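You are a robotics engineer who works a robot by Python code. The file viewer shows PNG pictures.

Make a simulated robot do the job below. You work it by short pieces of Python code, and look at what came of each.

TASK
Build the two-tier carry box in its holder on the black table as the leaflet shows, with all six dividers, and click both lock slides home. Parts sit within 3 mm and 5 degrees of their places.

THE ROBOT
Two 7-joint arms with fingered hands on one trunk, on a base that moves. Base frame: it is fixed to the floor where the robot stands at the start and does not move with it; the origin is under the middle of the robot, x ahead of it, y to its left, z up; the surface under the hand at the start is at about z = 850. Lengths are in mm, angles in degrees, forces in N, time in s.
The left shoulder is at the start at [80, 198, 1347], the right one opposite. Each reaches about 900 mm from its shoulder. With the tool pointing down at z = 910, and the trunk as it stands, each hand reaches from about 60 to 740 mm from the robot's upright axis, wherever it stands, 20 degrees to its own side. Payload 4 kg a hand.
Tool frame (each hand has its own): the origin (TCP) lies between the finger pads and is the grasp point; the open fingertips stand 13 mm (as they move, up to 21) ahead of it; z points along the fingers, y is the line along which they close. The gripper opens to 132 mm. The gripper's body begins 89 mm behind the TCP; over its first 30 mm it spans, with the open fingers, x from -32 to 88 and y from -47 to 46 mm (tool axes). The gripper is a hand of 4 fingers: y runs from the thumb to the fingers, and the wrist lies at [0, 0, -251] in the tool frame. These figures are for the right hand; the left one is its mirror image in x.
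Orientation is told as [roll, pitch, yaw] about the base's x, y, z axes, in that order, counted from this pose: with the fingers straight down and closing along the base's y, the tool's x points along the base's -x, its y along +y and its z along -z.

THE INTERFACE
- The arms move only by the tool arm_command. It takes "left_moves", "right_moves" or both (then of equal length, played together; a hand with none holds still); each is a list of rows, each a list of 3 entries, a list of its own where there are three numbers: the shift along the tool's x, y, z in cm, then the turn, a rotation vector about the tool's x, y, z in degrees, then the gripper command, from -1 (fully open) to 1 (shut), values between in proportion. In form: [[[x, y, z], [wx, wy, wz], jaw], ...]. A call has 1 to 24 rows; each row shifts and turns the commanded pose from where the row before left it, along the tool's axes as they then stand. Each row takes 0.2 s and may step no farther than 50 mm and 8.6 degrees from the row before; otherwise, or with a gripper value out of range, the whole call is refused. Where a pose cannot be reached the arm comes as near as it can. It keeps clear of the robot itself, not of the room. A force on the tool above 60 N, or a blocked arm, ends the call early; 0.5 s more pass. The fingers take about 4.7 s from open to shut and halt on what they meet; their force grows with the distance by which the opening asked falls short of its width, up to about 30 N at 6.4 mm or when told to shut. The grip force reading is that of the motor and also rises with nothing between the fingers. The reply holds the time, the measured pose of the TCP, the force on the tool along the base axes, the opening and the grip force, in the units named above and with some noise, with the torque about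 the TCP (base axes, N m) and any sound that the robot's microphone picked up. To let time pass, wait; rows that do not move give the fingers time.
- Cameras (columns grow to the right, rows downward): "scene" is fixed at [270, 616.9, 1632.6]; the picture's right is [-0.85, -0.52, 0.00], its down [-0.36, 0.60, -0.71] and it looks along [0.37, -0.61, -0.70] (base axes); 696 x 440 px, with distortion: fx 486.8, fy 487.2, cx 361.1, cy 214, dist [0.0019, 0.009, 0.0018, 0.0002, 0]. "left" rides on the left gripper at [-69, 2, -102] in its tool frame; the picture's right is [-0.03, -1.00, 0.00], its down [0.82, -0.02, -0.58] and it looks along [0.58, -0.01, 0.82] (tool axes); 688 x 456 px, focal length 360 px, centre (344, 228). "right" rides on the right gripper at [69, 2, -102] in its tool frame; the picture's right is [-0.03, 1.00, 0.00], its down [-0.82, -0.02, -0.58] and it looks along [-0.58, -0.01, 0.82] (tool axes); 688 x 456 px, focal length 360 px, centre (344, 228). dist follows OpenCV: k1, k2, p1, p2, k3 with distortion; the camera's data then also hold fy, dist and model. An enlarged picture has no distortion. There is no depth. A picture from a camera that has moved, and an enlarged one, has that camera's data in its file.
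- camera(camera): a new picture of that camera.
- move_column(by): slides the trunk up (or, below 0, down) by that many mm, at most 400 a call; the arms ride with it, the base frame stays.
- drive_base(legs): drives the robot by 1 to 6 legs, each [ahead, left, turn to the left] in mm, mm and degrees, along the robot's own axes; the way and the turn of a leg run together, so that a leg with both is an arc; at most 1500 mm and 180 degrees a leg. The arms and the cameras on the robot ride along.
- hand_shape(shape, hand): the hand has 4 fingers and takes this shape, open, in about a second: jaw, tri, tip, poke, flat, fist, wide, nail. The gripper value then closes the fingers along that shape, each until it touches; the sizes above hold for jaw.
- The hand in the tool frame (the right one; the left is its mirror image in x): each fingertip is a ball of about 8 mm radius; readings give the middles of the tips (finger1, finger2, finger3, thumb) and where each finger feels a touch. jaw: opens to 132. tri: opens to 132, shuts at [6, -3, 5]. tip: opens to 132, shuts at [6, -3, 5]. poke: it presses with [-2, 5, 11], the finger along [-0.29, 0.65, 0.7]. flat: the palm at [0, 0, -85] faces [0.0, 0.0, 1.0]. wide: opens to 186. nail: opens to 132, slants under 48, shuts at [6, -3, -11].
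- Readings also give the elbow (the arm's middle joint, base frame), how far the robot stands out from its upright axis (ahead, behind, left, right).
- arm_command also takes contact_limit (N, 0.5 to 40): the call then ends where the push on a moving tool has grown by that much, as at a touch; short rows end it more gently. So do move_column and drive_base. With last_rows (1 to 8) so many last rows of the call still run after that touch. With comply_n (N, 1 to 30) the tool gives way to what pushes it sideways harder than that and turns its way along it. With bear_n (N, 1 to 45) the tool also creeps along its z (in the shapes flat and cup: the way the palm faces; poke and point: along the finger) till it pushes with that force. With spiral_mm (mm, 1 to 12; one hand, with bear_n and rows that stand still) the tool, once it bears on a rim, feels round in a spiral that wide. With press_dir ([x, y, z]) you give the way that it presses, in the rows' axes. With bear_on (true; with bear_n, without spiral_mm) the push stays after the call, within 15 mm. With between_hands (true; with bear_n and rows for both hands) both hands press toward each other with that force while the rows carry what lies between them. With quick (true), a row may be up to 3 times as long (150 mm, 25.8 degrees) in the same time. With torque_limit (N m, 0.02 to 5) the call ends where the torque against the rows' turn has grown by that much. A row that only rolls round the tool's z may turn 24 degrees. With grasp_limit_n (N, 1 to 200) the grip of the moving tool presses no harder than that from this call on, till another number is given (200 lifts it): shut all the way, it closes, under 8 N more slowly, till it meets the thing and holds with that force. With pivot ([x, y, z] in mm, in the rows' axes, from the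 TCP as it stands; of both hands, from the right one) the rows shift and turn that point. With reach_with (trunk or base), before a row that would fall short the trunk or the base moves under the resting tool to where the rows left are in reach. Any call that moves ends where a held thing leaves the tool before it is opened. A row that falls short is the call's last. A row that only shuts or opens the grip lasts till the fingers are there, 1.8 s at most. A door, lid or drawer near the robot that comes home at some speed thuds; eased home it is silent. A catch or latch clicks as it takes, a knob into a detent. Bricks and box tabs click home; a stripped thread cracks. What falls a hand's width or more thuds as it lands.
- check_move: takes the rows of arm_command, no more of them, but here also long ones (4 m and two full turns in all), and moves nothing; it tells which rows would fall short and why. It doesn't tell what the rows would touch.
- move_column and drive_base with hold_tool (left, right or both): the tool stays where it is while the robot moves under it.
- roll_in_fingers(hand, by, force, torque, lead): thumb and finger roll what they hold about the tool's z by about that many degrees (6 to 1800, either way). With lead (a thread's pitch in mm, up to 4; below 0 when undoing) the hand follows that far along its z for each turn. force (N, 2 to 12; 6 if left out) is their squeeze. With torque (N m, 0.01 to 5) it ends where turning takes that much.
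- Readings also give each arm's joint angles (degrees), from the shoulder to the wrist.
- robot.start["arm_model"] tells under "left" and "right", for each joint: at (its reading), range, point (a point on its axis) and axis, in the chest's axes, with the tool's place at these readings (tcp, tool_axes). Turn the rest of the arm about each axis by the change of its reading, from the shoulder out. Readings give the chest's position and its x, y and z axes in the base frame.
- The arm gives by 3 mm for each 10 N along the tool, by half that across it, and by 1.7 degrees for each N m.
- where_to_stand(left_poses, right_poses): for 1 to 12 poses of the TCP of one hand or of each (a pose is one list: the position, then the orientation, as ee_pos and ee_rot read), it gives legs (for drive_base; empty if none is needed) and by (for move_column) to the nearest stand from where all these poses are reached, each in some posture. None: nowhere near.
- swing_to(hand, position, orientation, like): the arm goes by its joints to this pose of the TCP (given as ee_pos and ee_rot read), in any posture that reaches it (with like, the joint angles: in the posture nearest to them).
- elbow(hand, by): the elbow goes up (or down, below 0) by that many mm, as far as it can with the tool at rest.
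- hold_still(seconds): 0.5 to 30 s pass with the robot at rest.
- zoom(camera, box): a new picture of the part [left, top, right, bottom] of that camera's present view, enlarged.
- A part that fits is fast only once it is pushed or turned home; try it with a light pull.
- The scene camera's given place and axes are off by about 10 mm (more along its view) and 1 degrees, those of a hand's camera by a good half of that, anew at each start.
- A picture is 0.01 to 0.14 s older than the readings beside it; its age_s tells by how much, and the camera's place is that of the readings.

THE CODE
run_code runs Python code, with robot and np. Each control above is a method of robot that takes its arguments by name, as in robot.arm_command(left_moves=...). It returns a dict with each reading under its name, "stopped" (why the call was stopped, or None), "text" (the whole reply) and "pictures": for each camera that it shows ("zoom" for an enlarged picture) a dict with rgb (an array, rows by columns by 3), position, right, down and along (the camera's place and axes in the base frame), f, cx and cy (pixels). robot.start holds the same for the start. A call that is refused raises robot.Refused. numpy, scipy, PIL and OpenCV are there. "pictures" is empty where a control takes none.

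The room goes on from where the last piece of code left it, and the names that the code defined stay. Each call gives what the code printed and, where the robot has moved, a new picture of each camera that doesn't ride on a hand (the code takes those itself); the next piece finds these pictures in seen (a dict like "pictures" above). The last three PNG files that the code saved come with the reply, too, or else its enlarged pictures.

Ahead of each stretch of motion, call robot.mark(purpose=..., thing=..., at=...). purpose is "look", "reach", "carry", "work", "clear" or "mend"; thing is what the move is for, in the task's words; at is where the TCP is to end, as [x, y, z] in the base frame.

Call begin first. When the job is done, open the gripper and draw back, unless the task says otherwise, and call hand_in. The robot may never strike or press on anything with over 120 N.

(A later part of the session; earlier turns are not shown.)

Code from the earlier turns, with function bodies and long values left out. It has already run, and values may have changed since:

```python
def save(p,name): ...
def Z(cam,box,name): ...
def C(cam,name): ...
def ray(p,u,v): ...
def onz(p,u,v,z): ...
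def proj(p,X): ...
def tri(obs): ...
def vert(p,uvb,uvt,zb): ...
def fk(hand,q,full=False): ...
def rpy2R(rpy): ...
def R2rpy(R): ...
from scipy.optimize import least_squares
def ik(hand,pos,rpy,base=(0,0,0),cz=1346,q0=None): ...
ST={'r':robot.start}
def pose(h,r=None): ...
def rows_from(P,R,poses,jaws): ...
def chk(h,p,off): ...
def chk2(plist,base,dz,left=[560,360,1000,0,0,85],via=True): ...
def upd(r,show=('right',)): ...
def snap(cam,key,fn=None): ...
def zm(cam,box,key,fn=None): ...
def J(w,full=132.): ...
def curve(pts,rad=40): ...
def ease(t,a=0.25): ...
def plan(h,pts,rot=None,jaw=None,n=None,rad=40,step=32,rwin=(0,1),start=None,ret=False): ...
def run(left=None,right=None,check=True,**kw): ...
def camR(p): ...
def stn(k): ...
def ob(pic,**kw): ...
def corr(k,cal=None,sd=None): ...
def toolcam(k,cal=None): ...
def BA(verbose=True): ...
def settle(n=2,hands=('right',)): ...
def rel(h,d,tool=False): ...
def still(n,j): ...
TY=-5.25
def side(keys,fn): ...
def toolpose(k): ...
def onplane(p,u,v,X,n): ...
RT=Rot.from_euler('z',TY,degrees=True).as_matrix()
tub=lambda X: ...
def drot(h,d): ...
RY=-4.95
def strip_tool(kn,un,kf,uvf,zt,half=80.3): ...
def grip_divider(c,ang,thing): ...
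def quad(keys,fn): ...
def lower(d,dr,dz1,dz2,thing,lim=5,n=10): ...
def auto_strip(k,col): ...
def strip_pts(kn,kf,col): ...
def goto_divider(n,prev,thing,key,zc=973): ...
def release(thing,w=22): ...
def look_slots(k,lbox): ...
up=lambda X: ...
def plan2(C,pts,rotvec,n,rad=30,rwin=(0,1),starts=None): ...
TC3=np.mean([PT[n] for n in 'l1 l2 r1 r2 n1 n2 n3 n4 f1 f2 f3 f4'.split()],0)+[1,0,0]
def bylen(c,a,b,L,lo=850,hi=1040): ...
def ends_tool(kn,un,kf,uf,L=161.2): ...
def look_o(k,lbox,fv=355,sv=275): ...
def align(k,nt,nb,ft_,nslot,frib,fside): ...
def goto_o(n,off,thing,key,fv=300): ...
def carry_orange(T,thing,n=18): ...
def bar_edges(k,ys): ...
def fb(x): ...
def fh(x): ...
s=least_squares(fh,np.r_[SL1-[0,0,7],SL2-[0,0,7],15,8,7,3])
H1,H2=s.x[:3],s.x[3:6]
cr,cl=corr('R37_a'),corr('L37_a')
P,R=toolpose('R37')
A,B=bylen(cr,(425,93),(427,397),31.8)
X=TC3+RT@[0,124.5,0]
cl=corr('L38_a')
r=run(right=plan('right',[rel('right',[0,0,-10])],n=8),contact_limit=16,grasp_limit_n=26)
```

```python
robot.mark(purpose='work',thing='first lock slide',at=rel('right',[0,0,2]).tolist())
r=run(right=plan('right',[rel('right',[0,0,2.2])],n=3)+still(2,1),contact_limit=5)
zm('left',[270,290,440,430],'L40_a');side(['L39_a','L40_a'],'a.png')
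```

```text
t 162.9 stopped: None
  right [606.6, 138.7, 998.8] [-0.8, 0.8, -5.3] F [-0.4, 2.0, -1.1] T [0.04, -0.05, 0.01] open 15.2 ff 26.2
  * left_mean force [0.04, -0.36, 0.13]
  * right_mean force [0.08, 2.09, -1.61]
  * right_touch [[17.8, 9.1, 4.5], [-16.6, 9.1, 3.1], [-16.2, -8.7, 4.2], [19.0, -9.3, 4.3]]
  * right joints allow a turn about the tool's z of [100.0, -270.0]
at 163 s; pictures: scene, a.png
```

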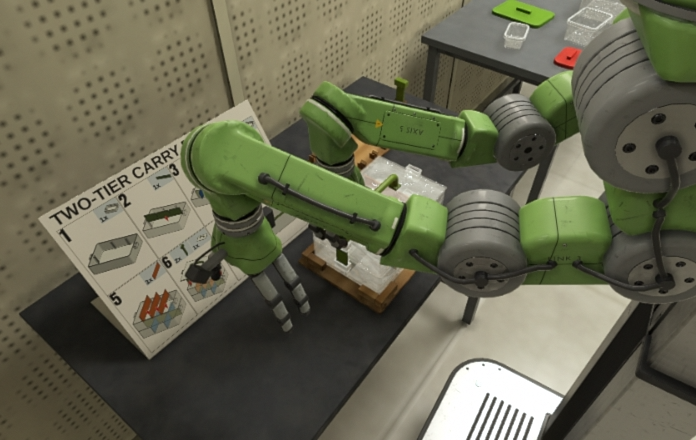

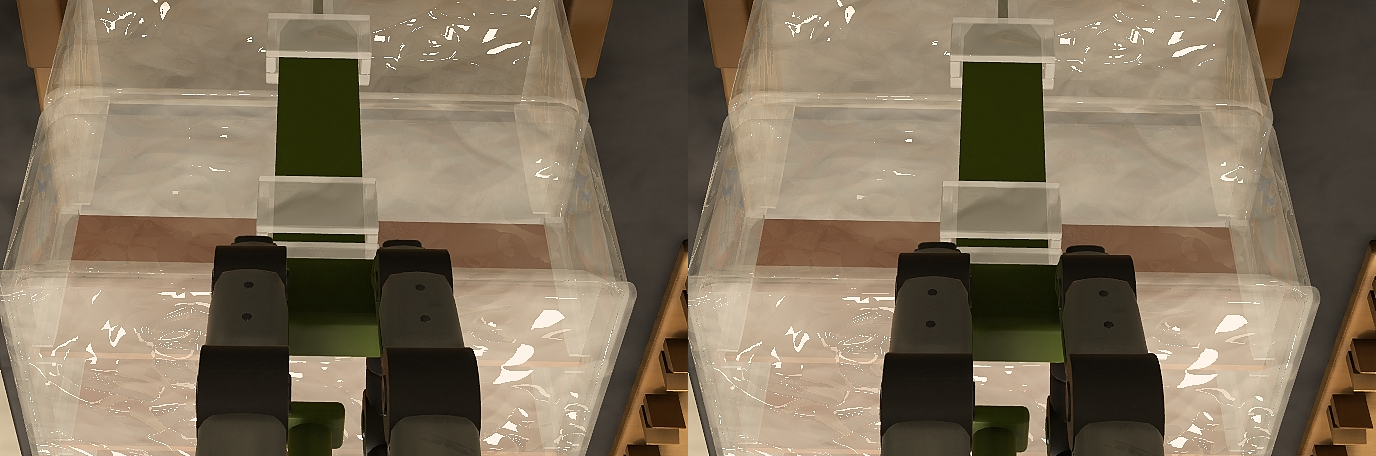

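```python
robot.mark(purpose='clear',thing='first lock slide',at=rel('right',[0,0,-2]).tolist())
r=run(right=plan('right',[rel('right',[0,0,-2.2])],n=2)+still(1,J(30)))
P=pose('right')[0];T=np.r_[H2[:2],986]
robot.mark(purpose='reach',thing='second lock slide',at=[T[0],T[1],961])
r=run(right=plan('right',[[P[0],P[1],1052],[690,20,1052],[T[0],T[1],1020],T],[0,0,RY],J(30),n=23,rad=[18,120,22],rwin=(0.2,0.9)))
snap('right','R41','a.png');zm('right',[270,70,400,240],'R41_a','b.png');zm('left',[230,230,480,456],'L41_a','c.png')
```

```text
t 164.8 stopped: None
  right [604.9, 139.8, 996.5] [-0.9, 0.9, -5.2] F [0.4, 0.5, 2.8] T [-0.03, -0.03, 0.01] open 30.8 ff 0.1
  * right_touch [None, None, [-23.5, -24.8, 14.6], None]
  * right joints allow a turn about the tool's z of [100.0, -270.0]
t 169.9 stopped: None
  right [788.4, -433.1, 984.1] [0.2, 0.1, -5.1] F [-0.1, 0.8, -0.2] T [0.0, 0.01, 0.0] open 30.0 ff 0.1
  * right joints allow a turn about the tool's z of [140.0, -210.0]
at 170 s; pictures: scene, a.png, b.png, c.png
```

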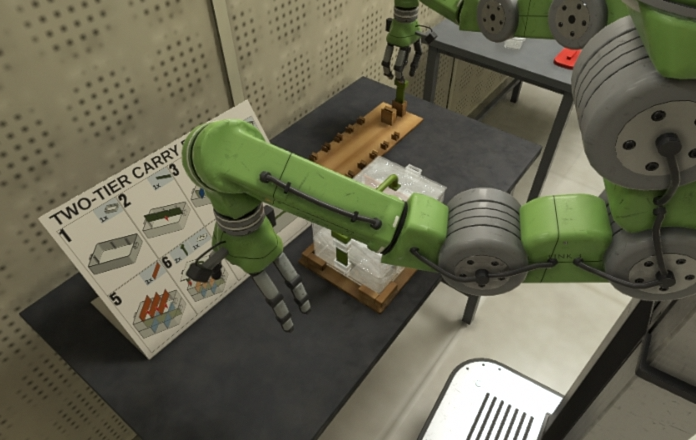

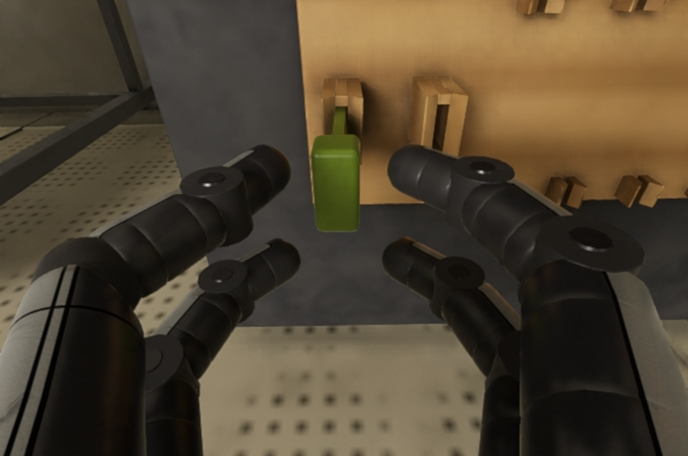

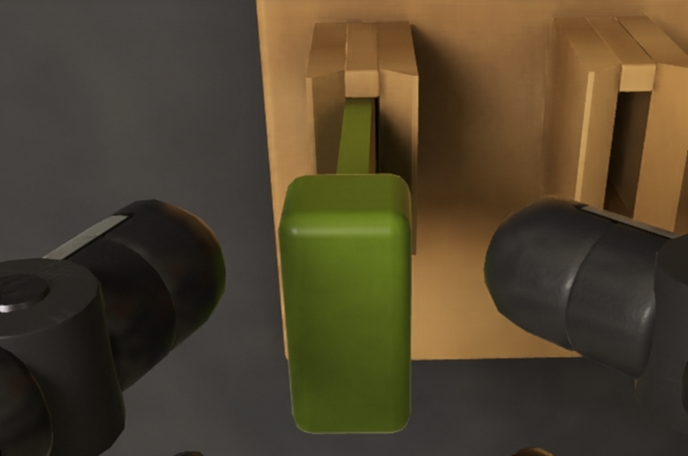

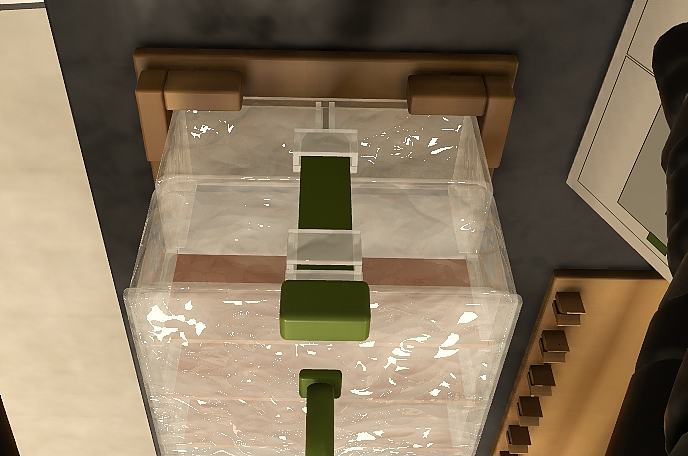

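```python
HS=s.x[6:10]
def head_tool(k,edges,z):
    rs=[ray(toolcam(k),(a[0]+b[0])/2,(a[1]+b[1])/2) for a,b in edges]
    def f(x):
        out=[]
        for o,d in rs:
            t0=(x-o)@d; q=np.abs(o+np.linspace(t0-25,t0+25,500)[:,None]*d-x)-(HS[:3]-HS[3]); out.append((np.linalg.norm(np.maximum(q,0),axis=1)+np.minimum(q.max(1),0)).min()-HS[3])
        return np.r_[out,(x[2]-z)*1]
    return least_squares(f,[0.1,0.1,z]).x
print('held before',head_tool('R36_a',[((268,185),(282,365)),((410,180),(409,365)),((300,383),(390,383)),((300,112),(385,112))],6.5))
hc=head_tool('R41_a',[((280,235),(292,415)),((411,215),(409,415)),((305,433),(398,432)),((305,174),(395,174))],29.8);print(hc,toolpose('R41')[0])
print(ST['r']['trunk travel left (down, up)'],ST['r']['chest position'])
D=TC3+RT@[0,-121.7,0];T=np.r_[H2[:2],962]
for z in(1092,1096,1100,1105):
    rp=[(np.array(p,float),rpy2R([-0.8,0.8,-5])) for p in [T,[T[0],T[1],1040],[700,-270,z],[D[0],D[1],z],[D[0],D[1],995]]]
    print(z,robot.check_move(right_moves=rows_from(*pose('right'),rp,[1]*5))['text'].split('\n')[0])
zm('scene',[380,140,460,215],'S_41','a.png')
```

```text
held before [ 0.  -0.1  6.4]
[ 0.2 -1.4 29.8] [ 787.3 -433.6  983.9]
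[-837.0, 3.0] [164.4, -0.9, 1428.1]
1092 every row is in reach
1096 every row is in reach
1100 right hand would fall short: row 4 (row 4: joint 3, 6 at its end (1 is at the shoulder); short by 21.0 mm and 0.0 degrees; another posture of the arm reaches the last pose; with reach_with the robot looks for a place from which the rows are in reach)
1105 right hand would fall short: row 4 (row 4: joint 3, 6 at its end (1 is at the shoulder); short by 51.0 mm and 0.0 degrees; another posture of the arm reaches the last pose; with reach_with the robot looks for a place from which the rows are in reach)
at 170 s; pictures: scene, a.png
```

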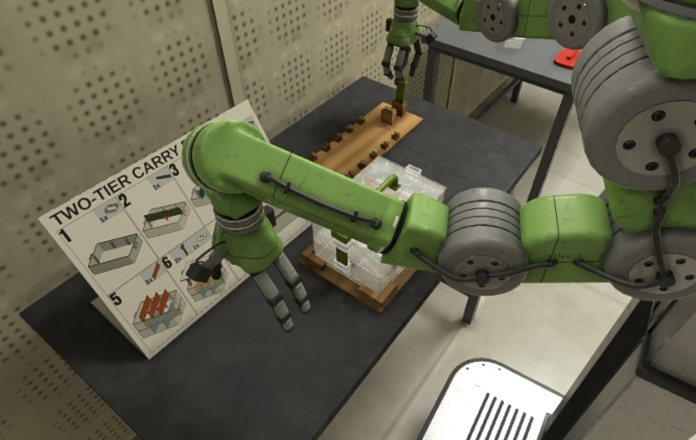

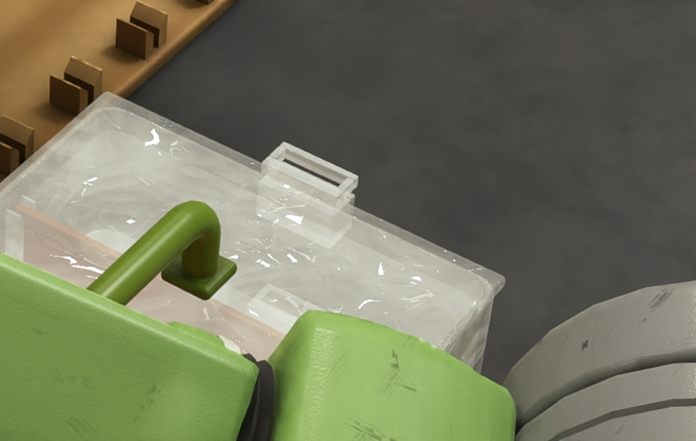

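```python
T=rel('right',[0.5,-1.2,0],True);T[2]=962.0
robot.mark(purpose='reach',thing='second lock slide',at=T.tolist())
r=run(right=plan('right',[T],[0,0,RY],J(26),n=4)+still(2,1),grasp_limit_n=22)
assert all(t is not None for t in r['right_touch'])
zm('right',[270,115,410,300],'R42_b')
P=pose('right')[0];D=TC3+RT@[0,-122.2,0]
robot.mark(purpose='carry',thing='second lock slide',at=[D[0],D[1],998])
r=run(right=plan('right',[[P[0],P[1],1045],[700,-280,1094],[D[0],D[1],1094]],[-0.4,0.5,TY],n=19,rad=[35,60],rwin=(0.3,0.9)))
snap('right','R43','a.png');zm('scene',[385,135,445,195],'S_43','b.png');zm('right',[280,70,400,150],'R43_a','c.png')
```

```text
t 173.2 stopped: None
  right [787.8, -432.5, 962.3] [-0.1, 0.0, -4.5] F [-0.6, 0.4, 0.7] T [0.01, 0.0, -0.02] open 13.3 ff 15.1
  * left_mean force [-0.01, -0.22, -0.1]
  * right_mean force [-0.08, 0.21, 0.14]
  * right_touch [[16.8, 10.1, 4.8], [-17.3, 9.1, 5.0], [-17.2, -9.2, 4.6], [19.0, -8.5, 4.8]]
  * right joints allow a turn about the tool's z of [130.0, -210.0]
t 178.0 stopped: None
  right [581.2, -103.5, 1092.7] [-0.4, 0.4, -5.6] F [0.5, -0.4, -0.7] T [-0.02, 0.0, -0.03] open 14.4 ff 15.4
  * right_touch [[18.2, 8.5, 5.9], [-16.5, 8.4, 5.1], [-15.8, -8.6, 5.2], [19.1, -9.3, 5.5]]
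  * right joints allow a turn about the tool's z of [130.0, -210.0]
at 178 s; pictures: scene, a.png, b.png, c.png
```

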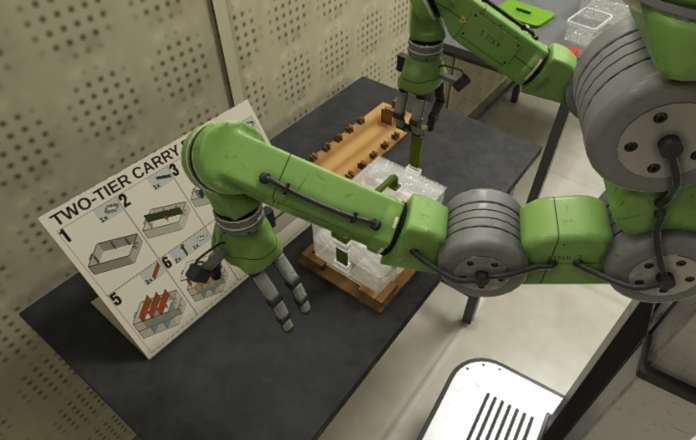

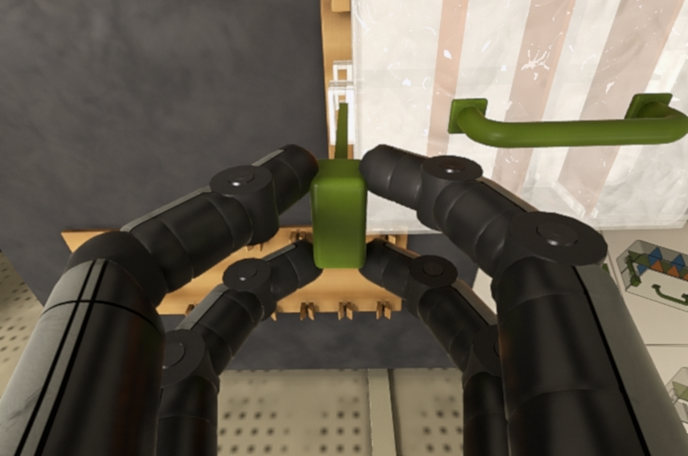

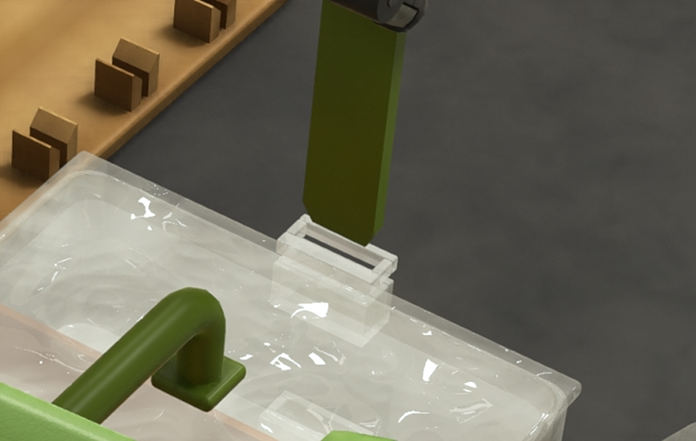

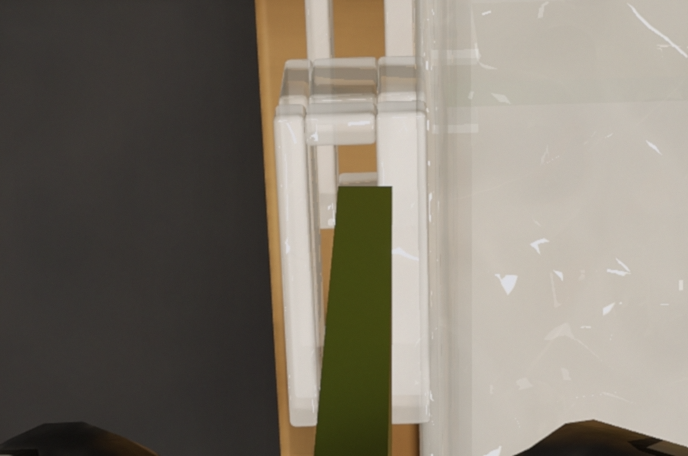

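```python
cr,cs=corr('R43_a'),corr('S_43')
P,R=toolpose('R43');print(tub(P),R2rpy(R))
A,B=bylen(cr,(275,115),(290,425),31.8);print('R loop',tub(A),tub(B),'opening',tub(onz(cr,306,145,A[2])),tub(onz(cr,376,143,A[2])))
print('R loop at 982.8',[tub(onz(cr,*uv,982.8)) for uv in[(275,115),(290,425),(306,145),(376,143)]])
print('lower loop opening',[tub(onz(cr,*uv,914)) for uv in[(331,30),(385,30)]])
Bq=onz(cr,365,186,P[2]-96.2-1.2);print('stem near face bottom',tub(Bq))
print('R stem',[tub(onplane(cr,*uv,Bq,RT[:,0])) for uv in[(338,186),(392,186),(315,455),(388,455)]])
print('S loop',[tub(onz(cs,*uv,982.8)) for uv in[(305,215),(398,257)]])
yl=np.mean([tub(onz(cs,*uv,982.8))[1] for uv in[(305,215),(398,257)]])
ys=yl+(tub(onplane(cr,392,186,Bq,RT[:,0]))[1]-tub(A)[1])
print('S stem',[tub(onplane(cs,*uv,TC3+RT@[0,ys,0],RT[:,1])) for uv in[(303,203),(375,235),(321,2),(396,33)]])
```

```text
[  -1.3 -121.9 1092.2] [-0.5  0.4 -5.6]
R loop [ -18.4 -130.   982.4] [  13.4 -130.1  982.4] opening [ -15.5 -127.1  982.4] [ -15.5 -120.2  982.4]
R loop at 982.8 [array([ -18.5, -130. ,  982.8]), array([  13.3, -130.1,  982.8]), array([ -15.6, -127.1,  982.8]), array([ -15.6, -120.2,  982.8])]
lower loop opening [array([ -11.6, -126.4,  914. ]), array([ -11.4, -119.6,  914. ])]
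stem near face bottom [ -14.8 -121.2  994.8]
R stem [array([ -14.8, -123.7,  994.6]), array([ -14.8, -118.6,  995. ]), array([ -14.8, -123.9, 1058.4]), array([ -14.8, -118.9, 1058.7])]
S loop [array([  14.1, -125.7,  982.8]), array([ -16.9, -125.9,  982.8])]
S stem [array([   8.8, -114.5,  997.1]), array([ -14.9, -114.5,  997.4]), array([   9.2, -114.5, 1065.7]), array([ -14.2, -114.5, 1066.1])]
at 178 s; pictures: none, as the robot has not moved
```

```python
r=lower([0.3,-2.0],[-0.2,-0.2,0.3],1.5,92,'second lock slide',lim=5,n=14)
snap('right','R44','a.png');zm('scene',[385,140,455,210],'S_44','b.png')
```

```text
t 183.0 stopped: None
  right [581.4, -105.6, 999.1] [-0.5, 0.5, -5.1] F [0.9, 2.3, 2.0] T [0.02, -0.02, 0.01] open 14.3 ff 20.3
  * right_touch [[18.4, 9.3, 5.0], [-17.1, 8.9, 5.6], [-17.1, -8.1, 3.9], [19.3, -7.9, 4.7]]
  * right joints allow a turn about the tool's z of [130.0, -230.0]
at 183 s; pictures: scene, a.png, b.png
```

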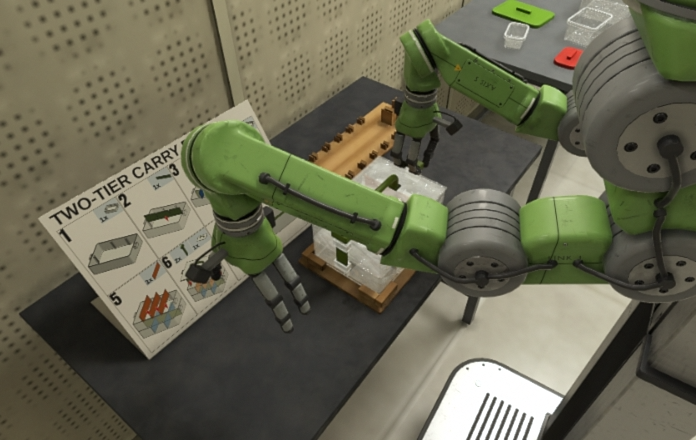

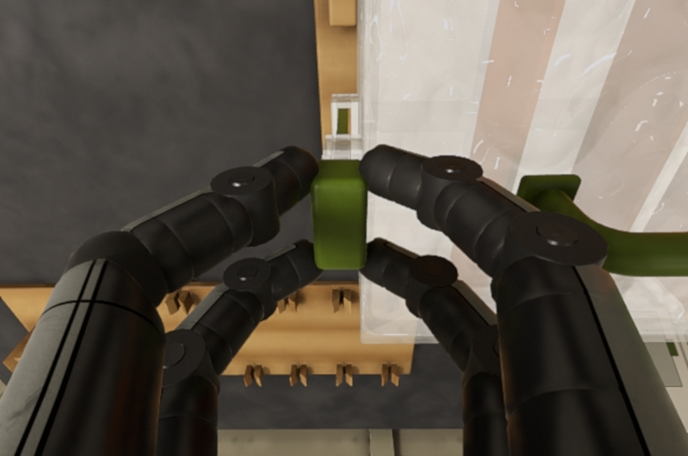

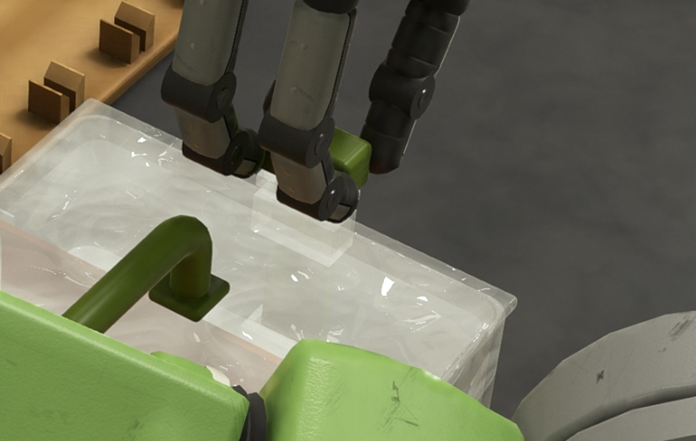

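```python
robot.mark(purpose='work',thing='second lock slide',at=rel('right',[0,0,-3]).tolist())
r=run(right=plan('right',[rel('right',[0,0.4,-10])],n=8),contact_limit=16,grasp_limit_n=26)
zm('scene',[385,140,455,210],'S_45');side(['S_44','S_45'],'a.png');zm('right',[280,80,410,280],'R45_a','b.png')
```

```text
t 185.1 stopped: stopped in row 8 (right hand): the force on the tool changed by as much as was asked; the commanded pose now lies on the row's line, as far along as the tool got
  right [582.7, -104.8, 998.6] [-0.3, 0.0, -5.1] F [0.3, -0.3, 3.9] T [0.02, 0.07, 0.01] open 14.4 ff 26.5
  * right_touch [[18.5, 9.6, 3.9], [-16.0, 9.1, 4.0], [-15.6, -9.1, 4.6], [18.6, -9.0, 3.9]]
  * right joints allow a turn about the tool's z of [130.0, -240.0]
  * heard snap
  * stopped in row 8 (right hand) the force on the tool changed by as much as was asked; the commanded pose now lies on the row's line, as far along as the tool got
at 185 s; pictures: scene, a.png, b.png
```

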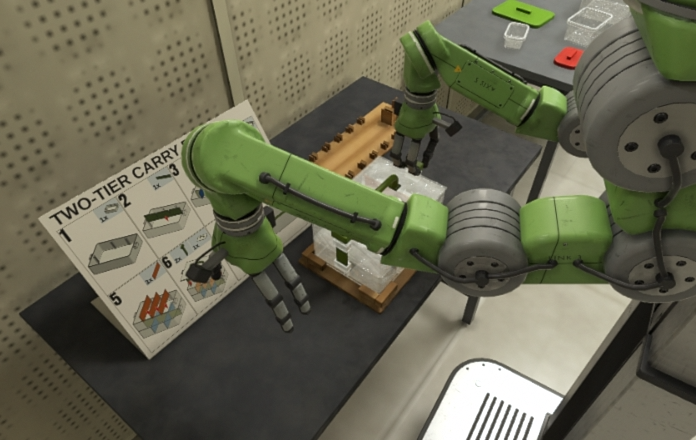

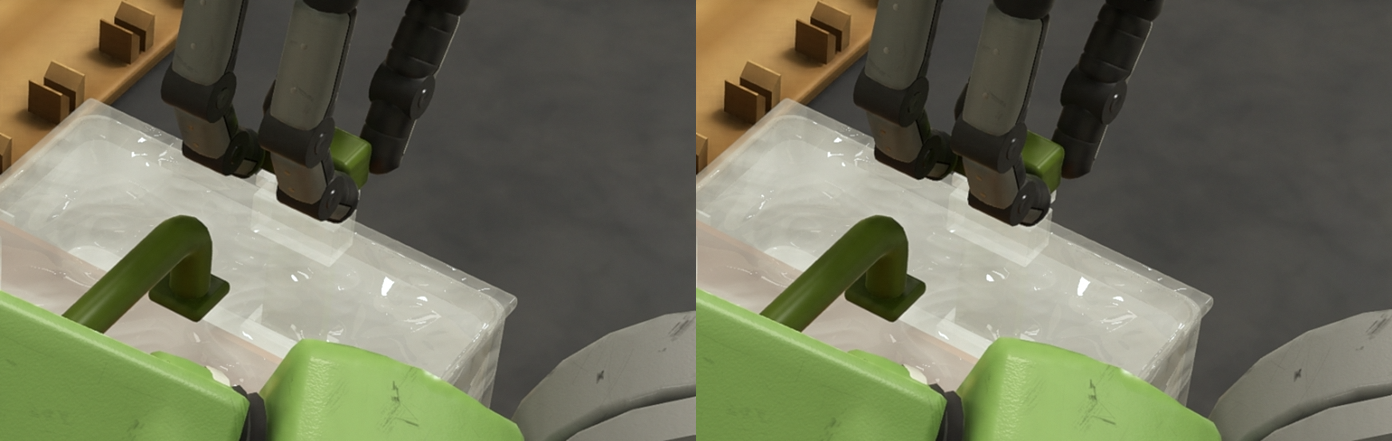

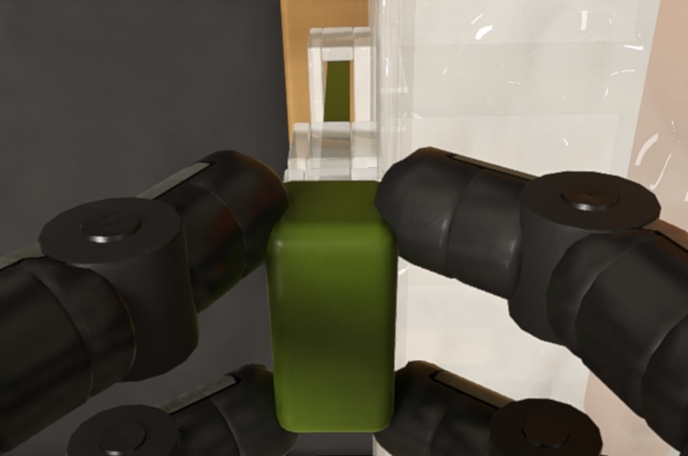

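```python
robot.mark(purpose='work',thing='second lock slide',at=rel('right',[0,0,2.6]).tolist())
r=run(right=plan('right',[rel('right',[0,0,2.6])],n=3)+still(2,1),contact_limit=7)
zm('scene',[385,140,455,210],'S_46');side(['S_45','S_46'],'a.png');zm('right',[280,80,410,280],'R46_a');side(['R45_a','R46_a'],'b.png')
```

```text
t 186.2 stopped: None
  right [582.0, -105.4, 997.1] [-0.4, 0.1, -5.1] F [2.8, 1.2, -2.0] T [0.0, 0.02, 0.03] open 14.3 ff 26.0
  * left_mean force [-0.32, 0.02, -0.08]
  * right_mean force [2.05, 1.72, -2.88]
  * right_touch [[17.7, 9.1, 4.7], [-17.0, 8.5, 3.8], [-15.7, -9.2, 3.8], [19.2, -8.8, 4.2]]
  * right joints allow a turn about the tool's z of [130.0, -230.0]
at 186 s; pictures: scene, a.png, b.png
```

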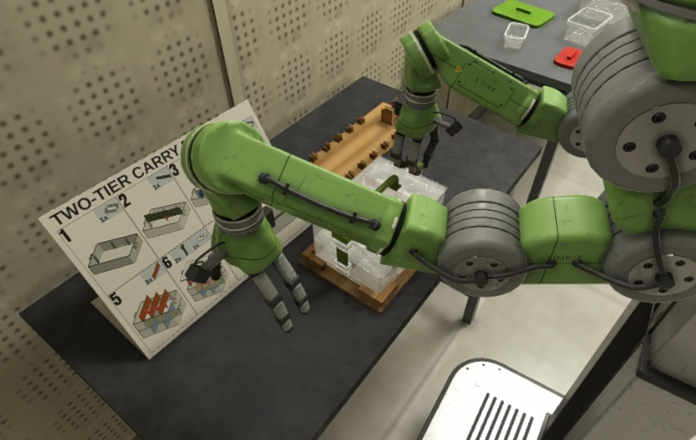

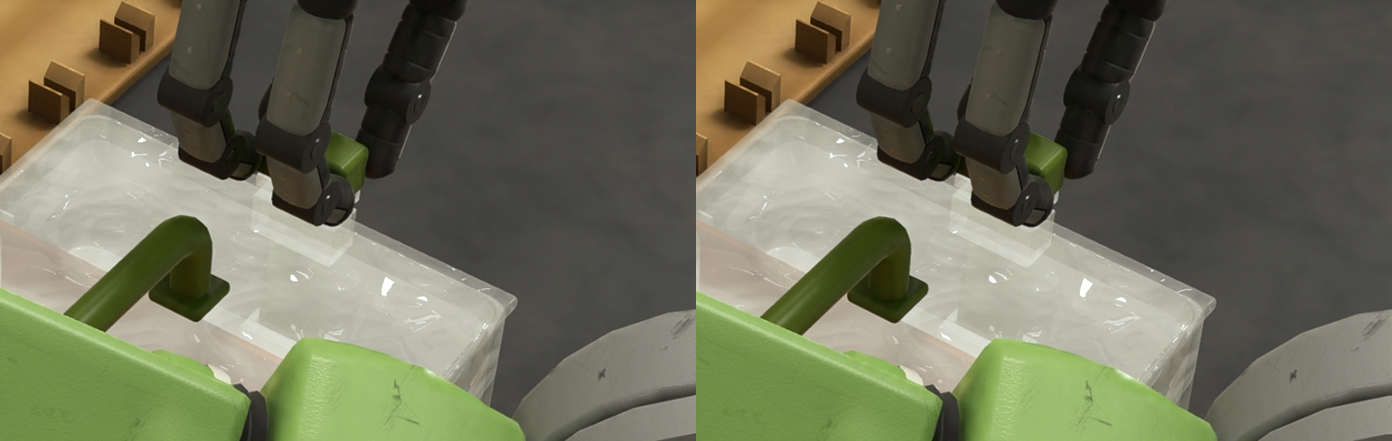

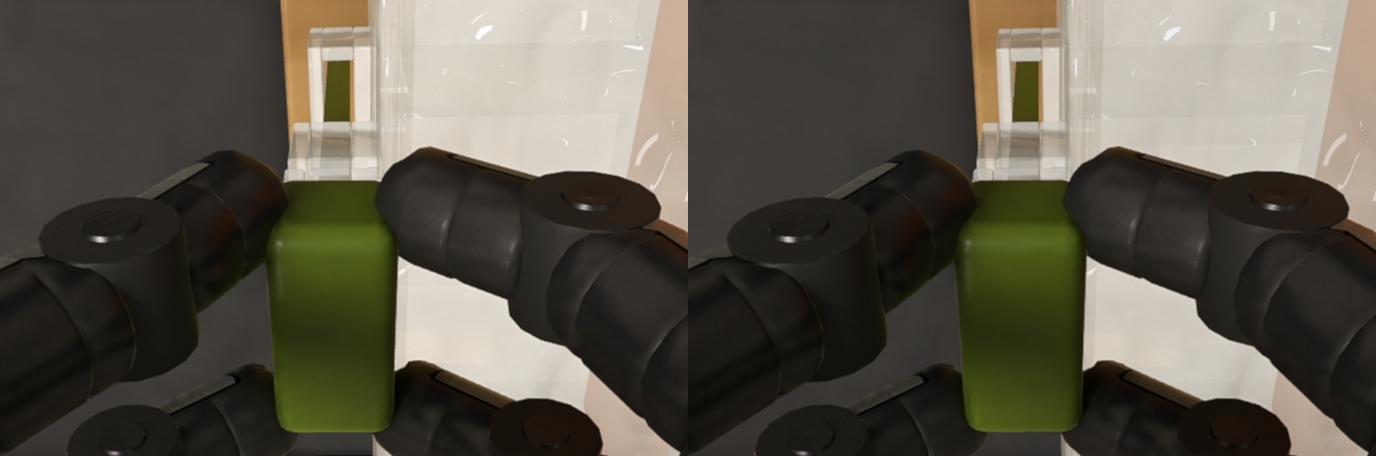

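```python
robot.mark(purpose='clear',thing='second lock slide',at=[600,-290,1060])
run(right=still(1,J(29)))
P=pose('right')[0]
r=run(right=plan('right',[[P[0],P[1],1055],[600,-290,1060]],[0,0,TY],[J(29)]*6+[-1]*6,n=12,rad=22))
zm('scene',[295,140,470,315],'S_47','a.png');zm('left',[230,230,480,456],'L47_a','b.png');zm('right',[500,40,688,230],'R47_a','c.png')
```

```text
t 188.1 stopped: None
  right [581.5, -105.8, 997.3] [-0.3, 0.0, -5.1] F [0.2, -0.3, -1.0] T [0.01, 0.03, 0.04] open 29.8 ff 0.1
  * left_mean force [-0.25, 0.03, -0.1]
  * right_mean force [1.28, 0.76, 0.1]
  * right joints allow a turn about the tool's z of [130.0, -230.0]
t 191.0 stopped: None
  right [600.5, -290.5, 1062.7] [-0.3, 0.1, -5.2] F [0.2, 0.2, -0.1] T [-0.03, 0.0, -0.01] open 131.9 ff 0.1
  * right joints allow a turn about the tool's z of [160.0, -190.0]
at 191 s; pictures: scene, a.png, b.png, c.png
```

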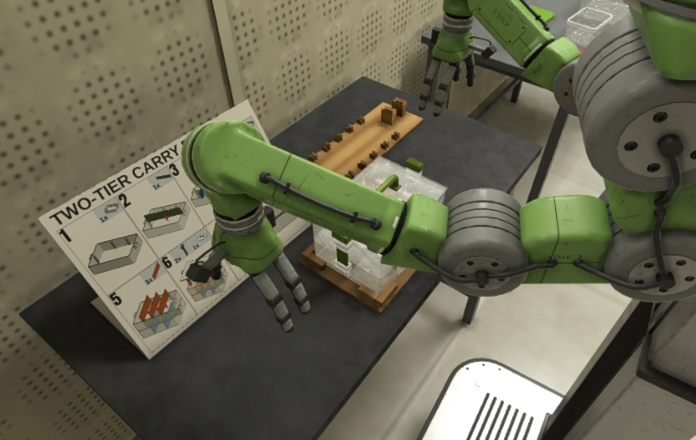

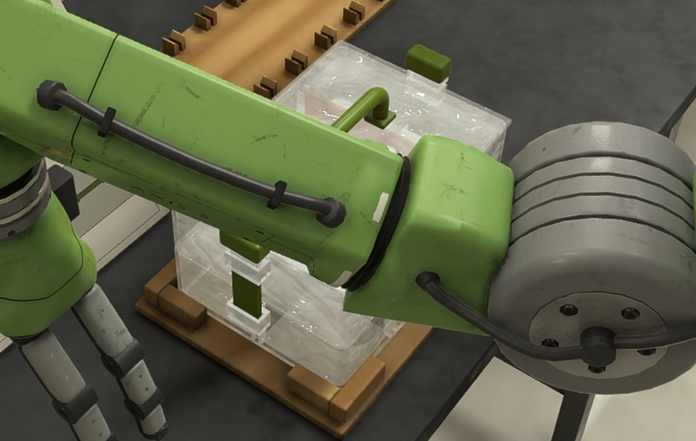

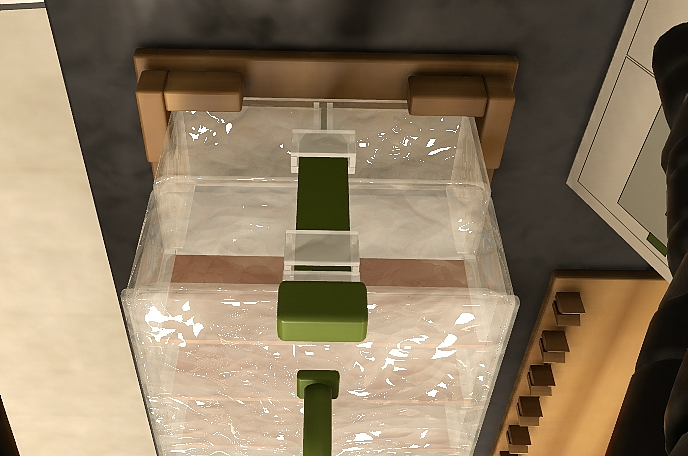

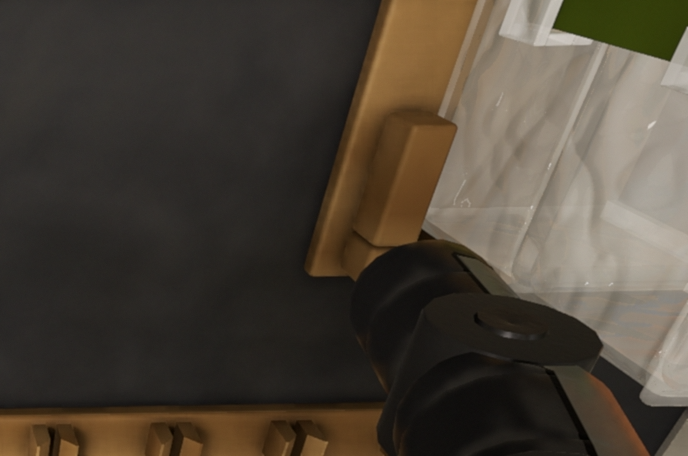

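```python
zm('scene',[300,200,416,275],'S_48b');side(['S_33b','S_48b'],'a.png')
zm('left',[300,285,414,390],'L48_b');side(['L34_b','L48_b'],'b.png')
zm('scene',[390,145,440,190],'S_48c','c.png')
```

```text
at 191 s; pictures: a.png, b.png, c.png
```

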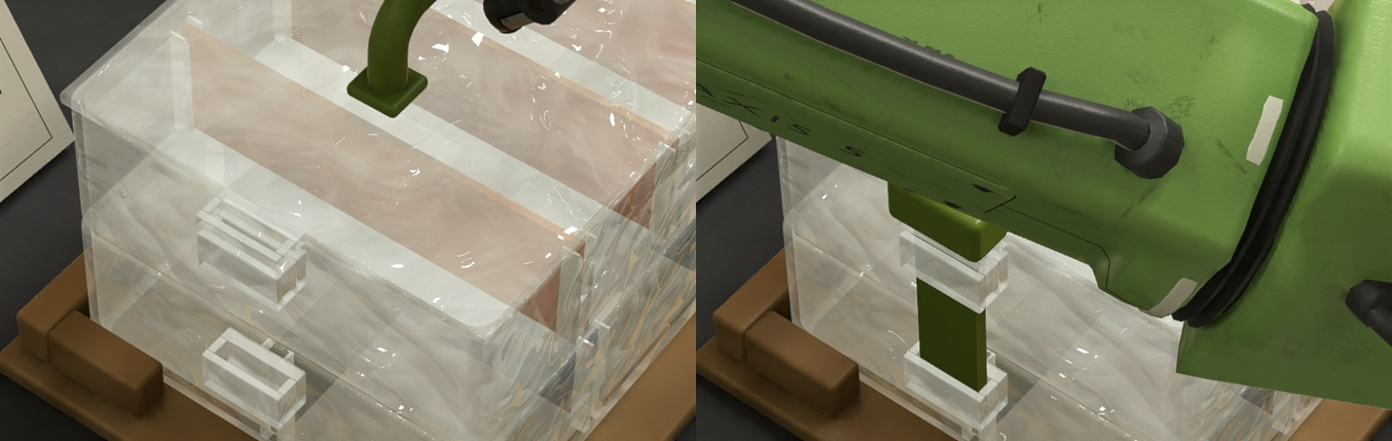

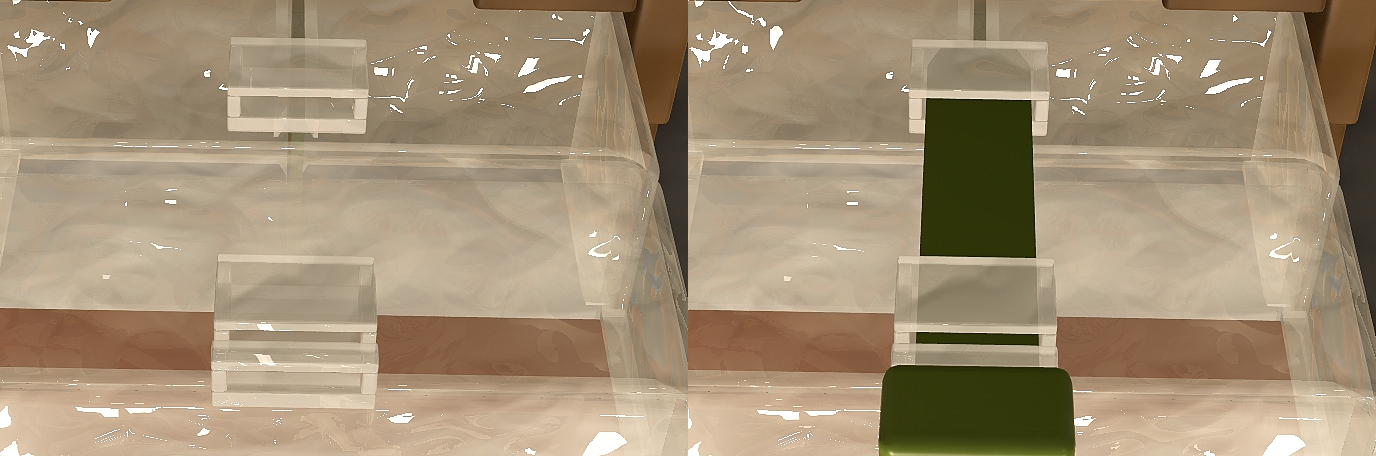

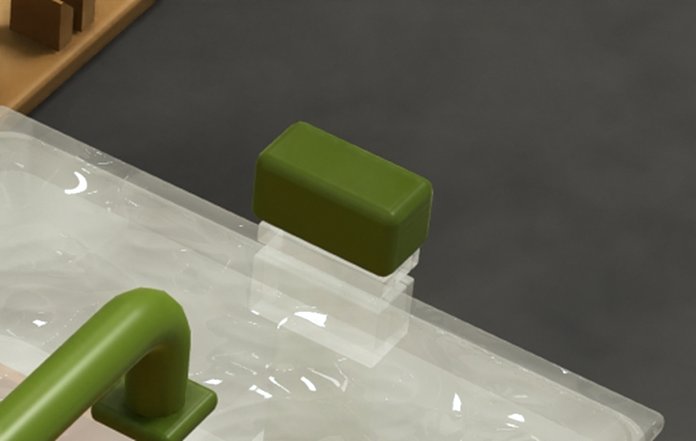

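Request:
hand_in()

```text
Handed in.
```

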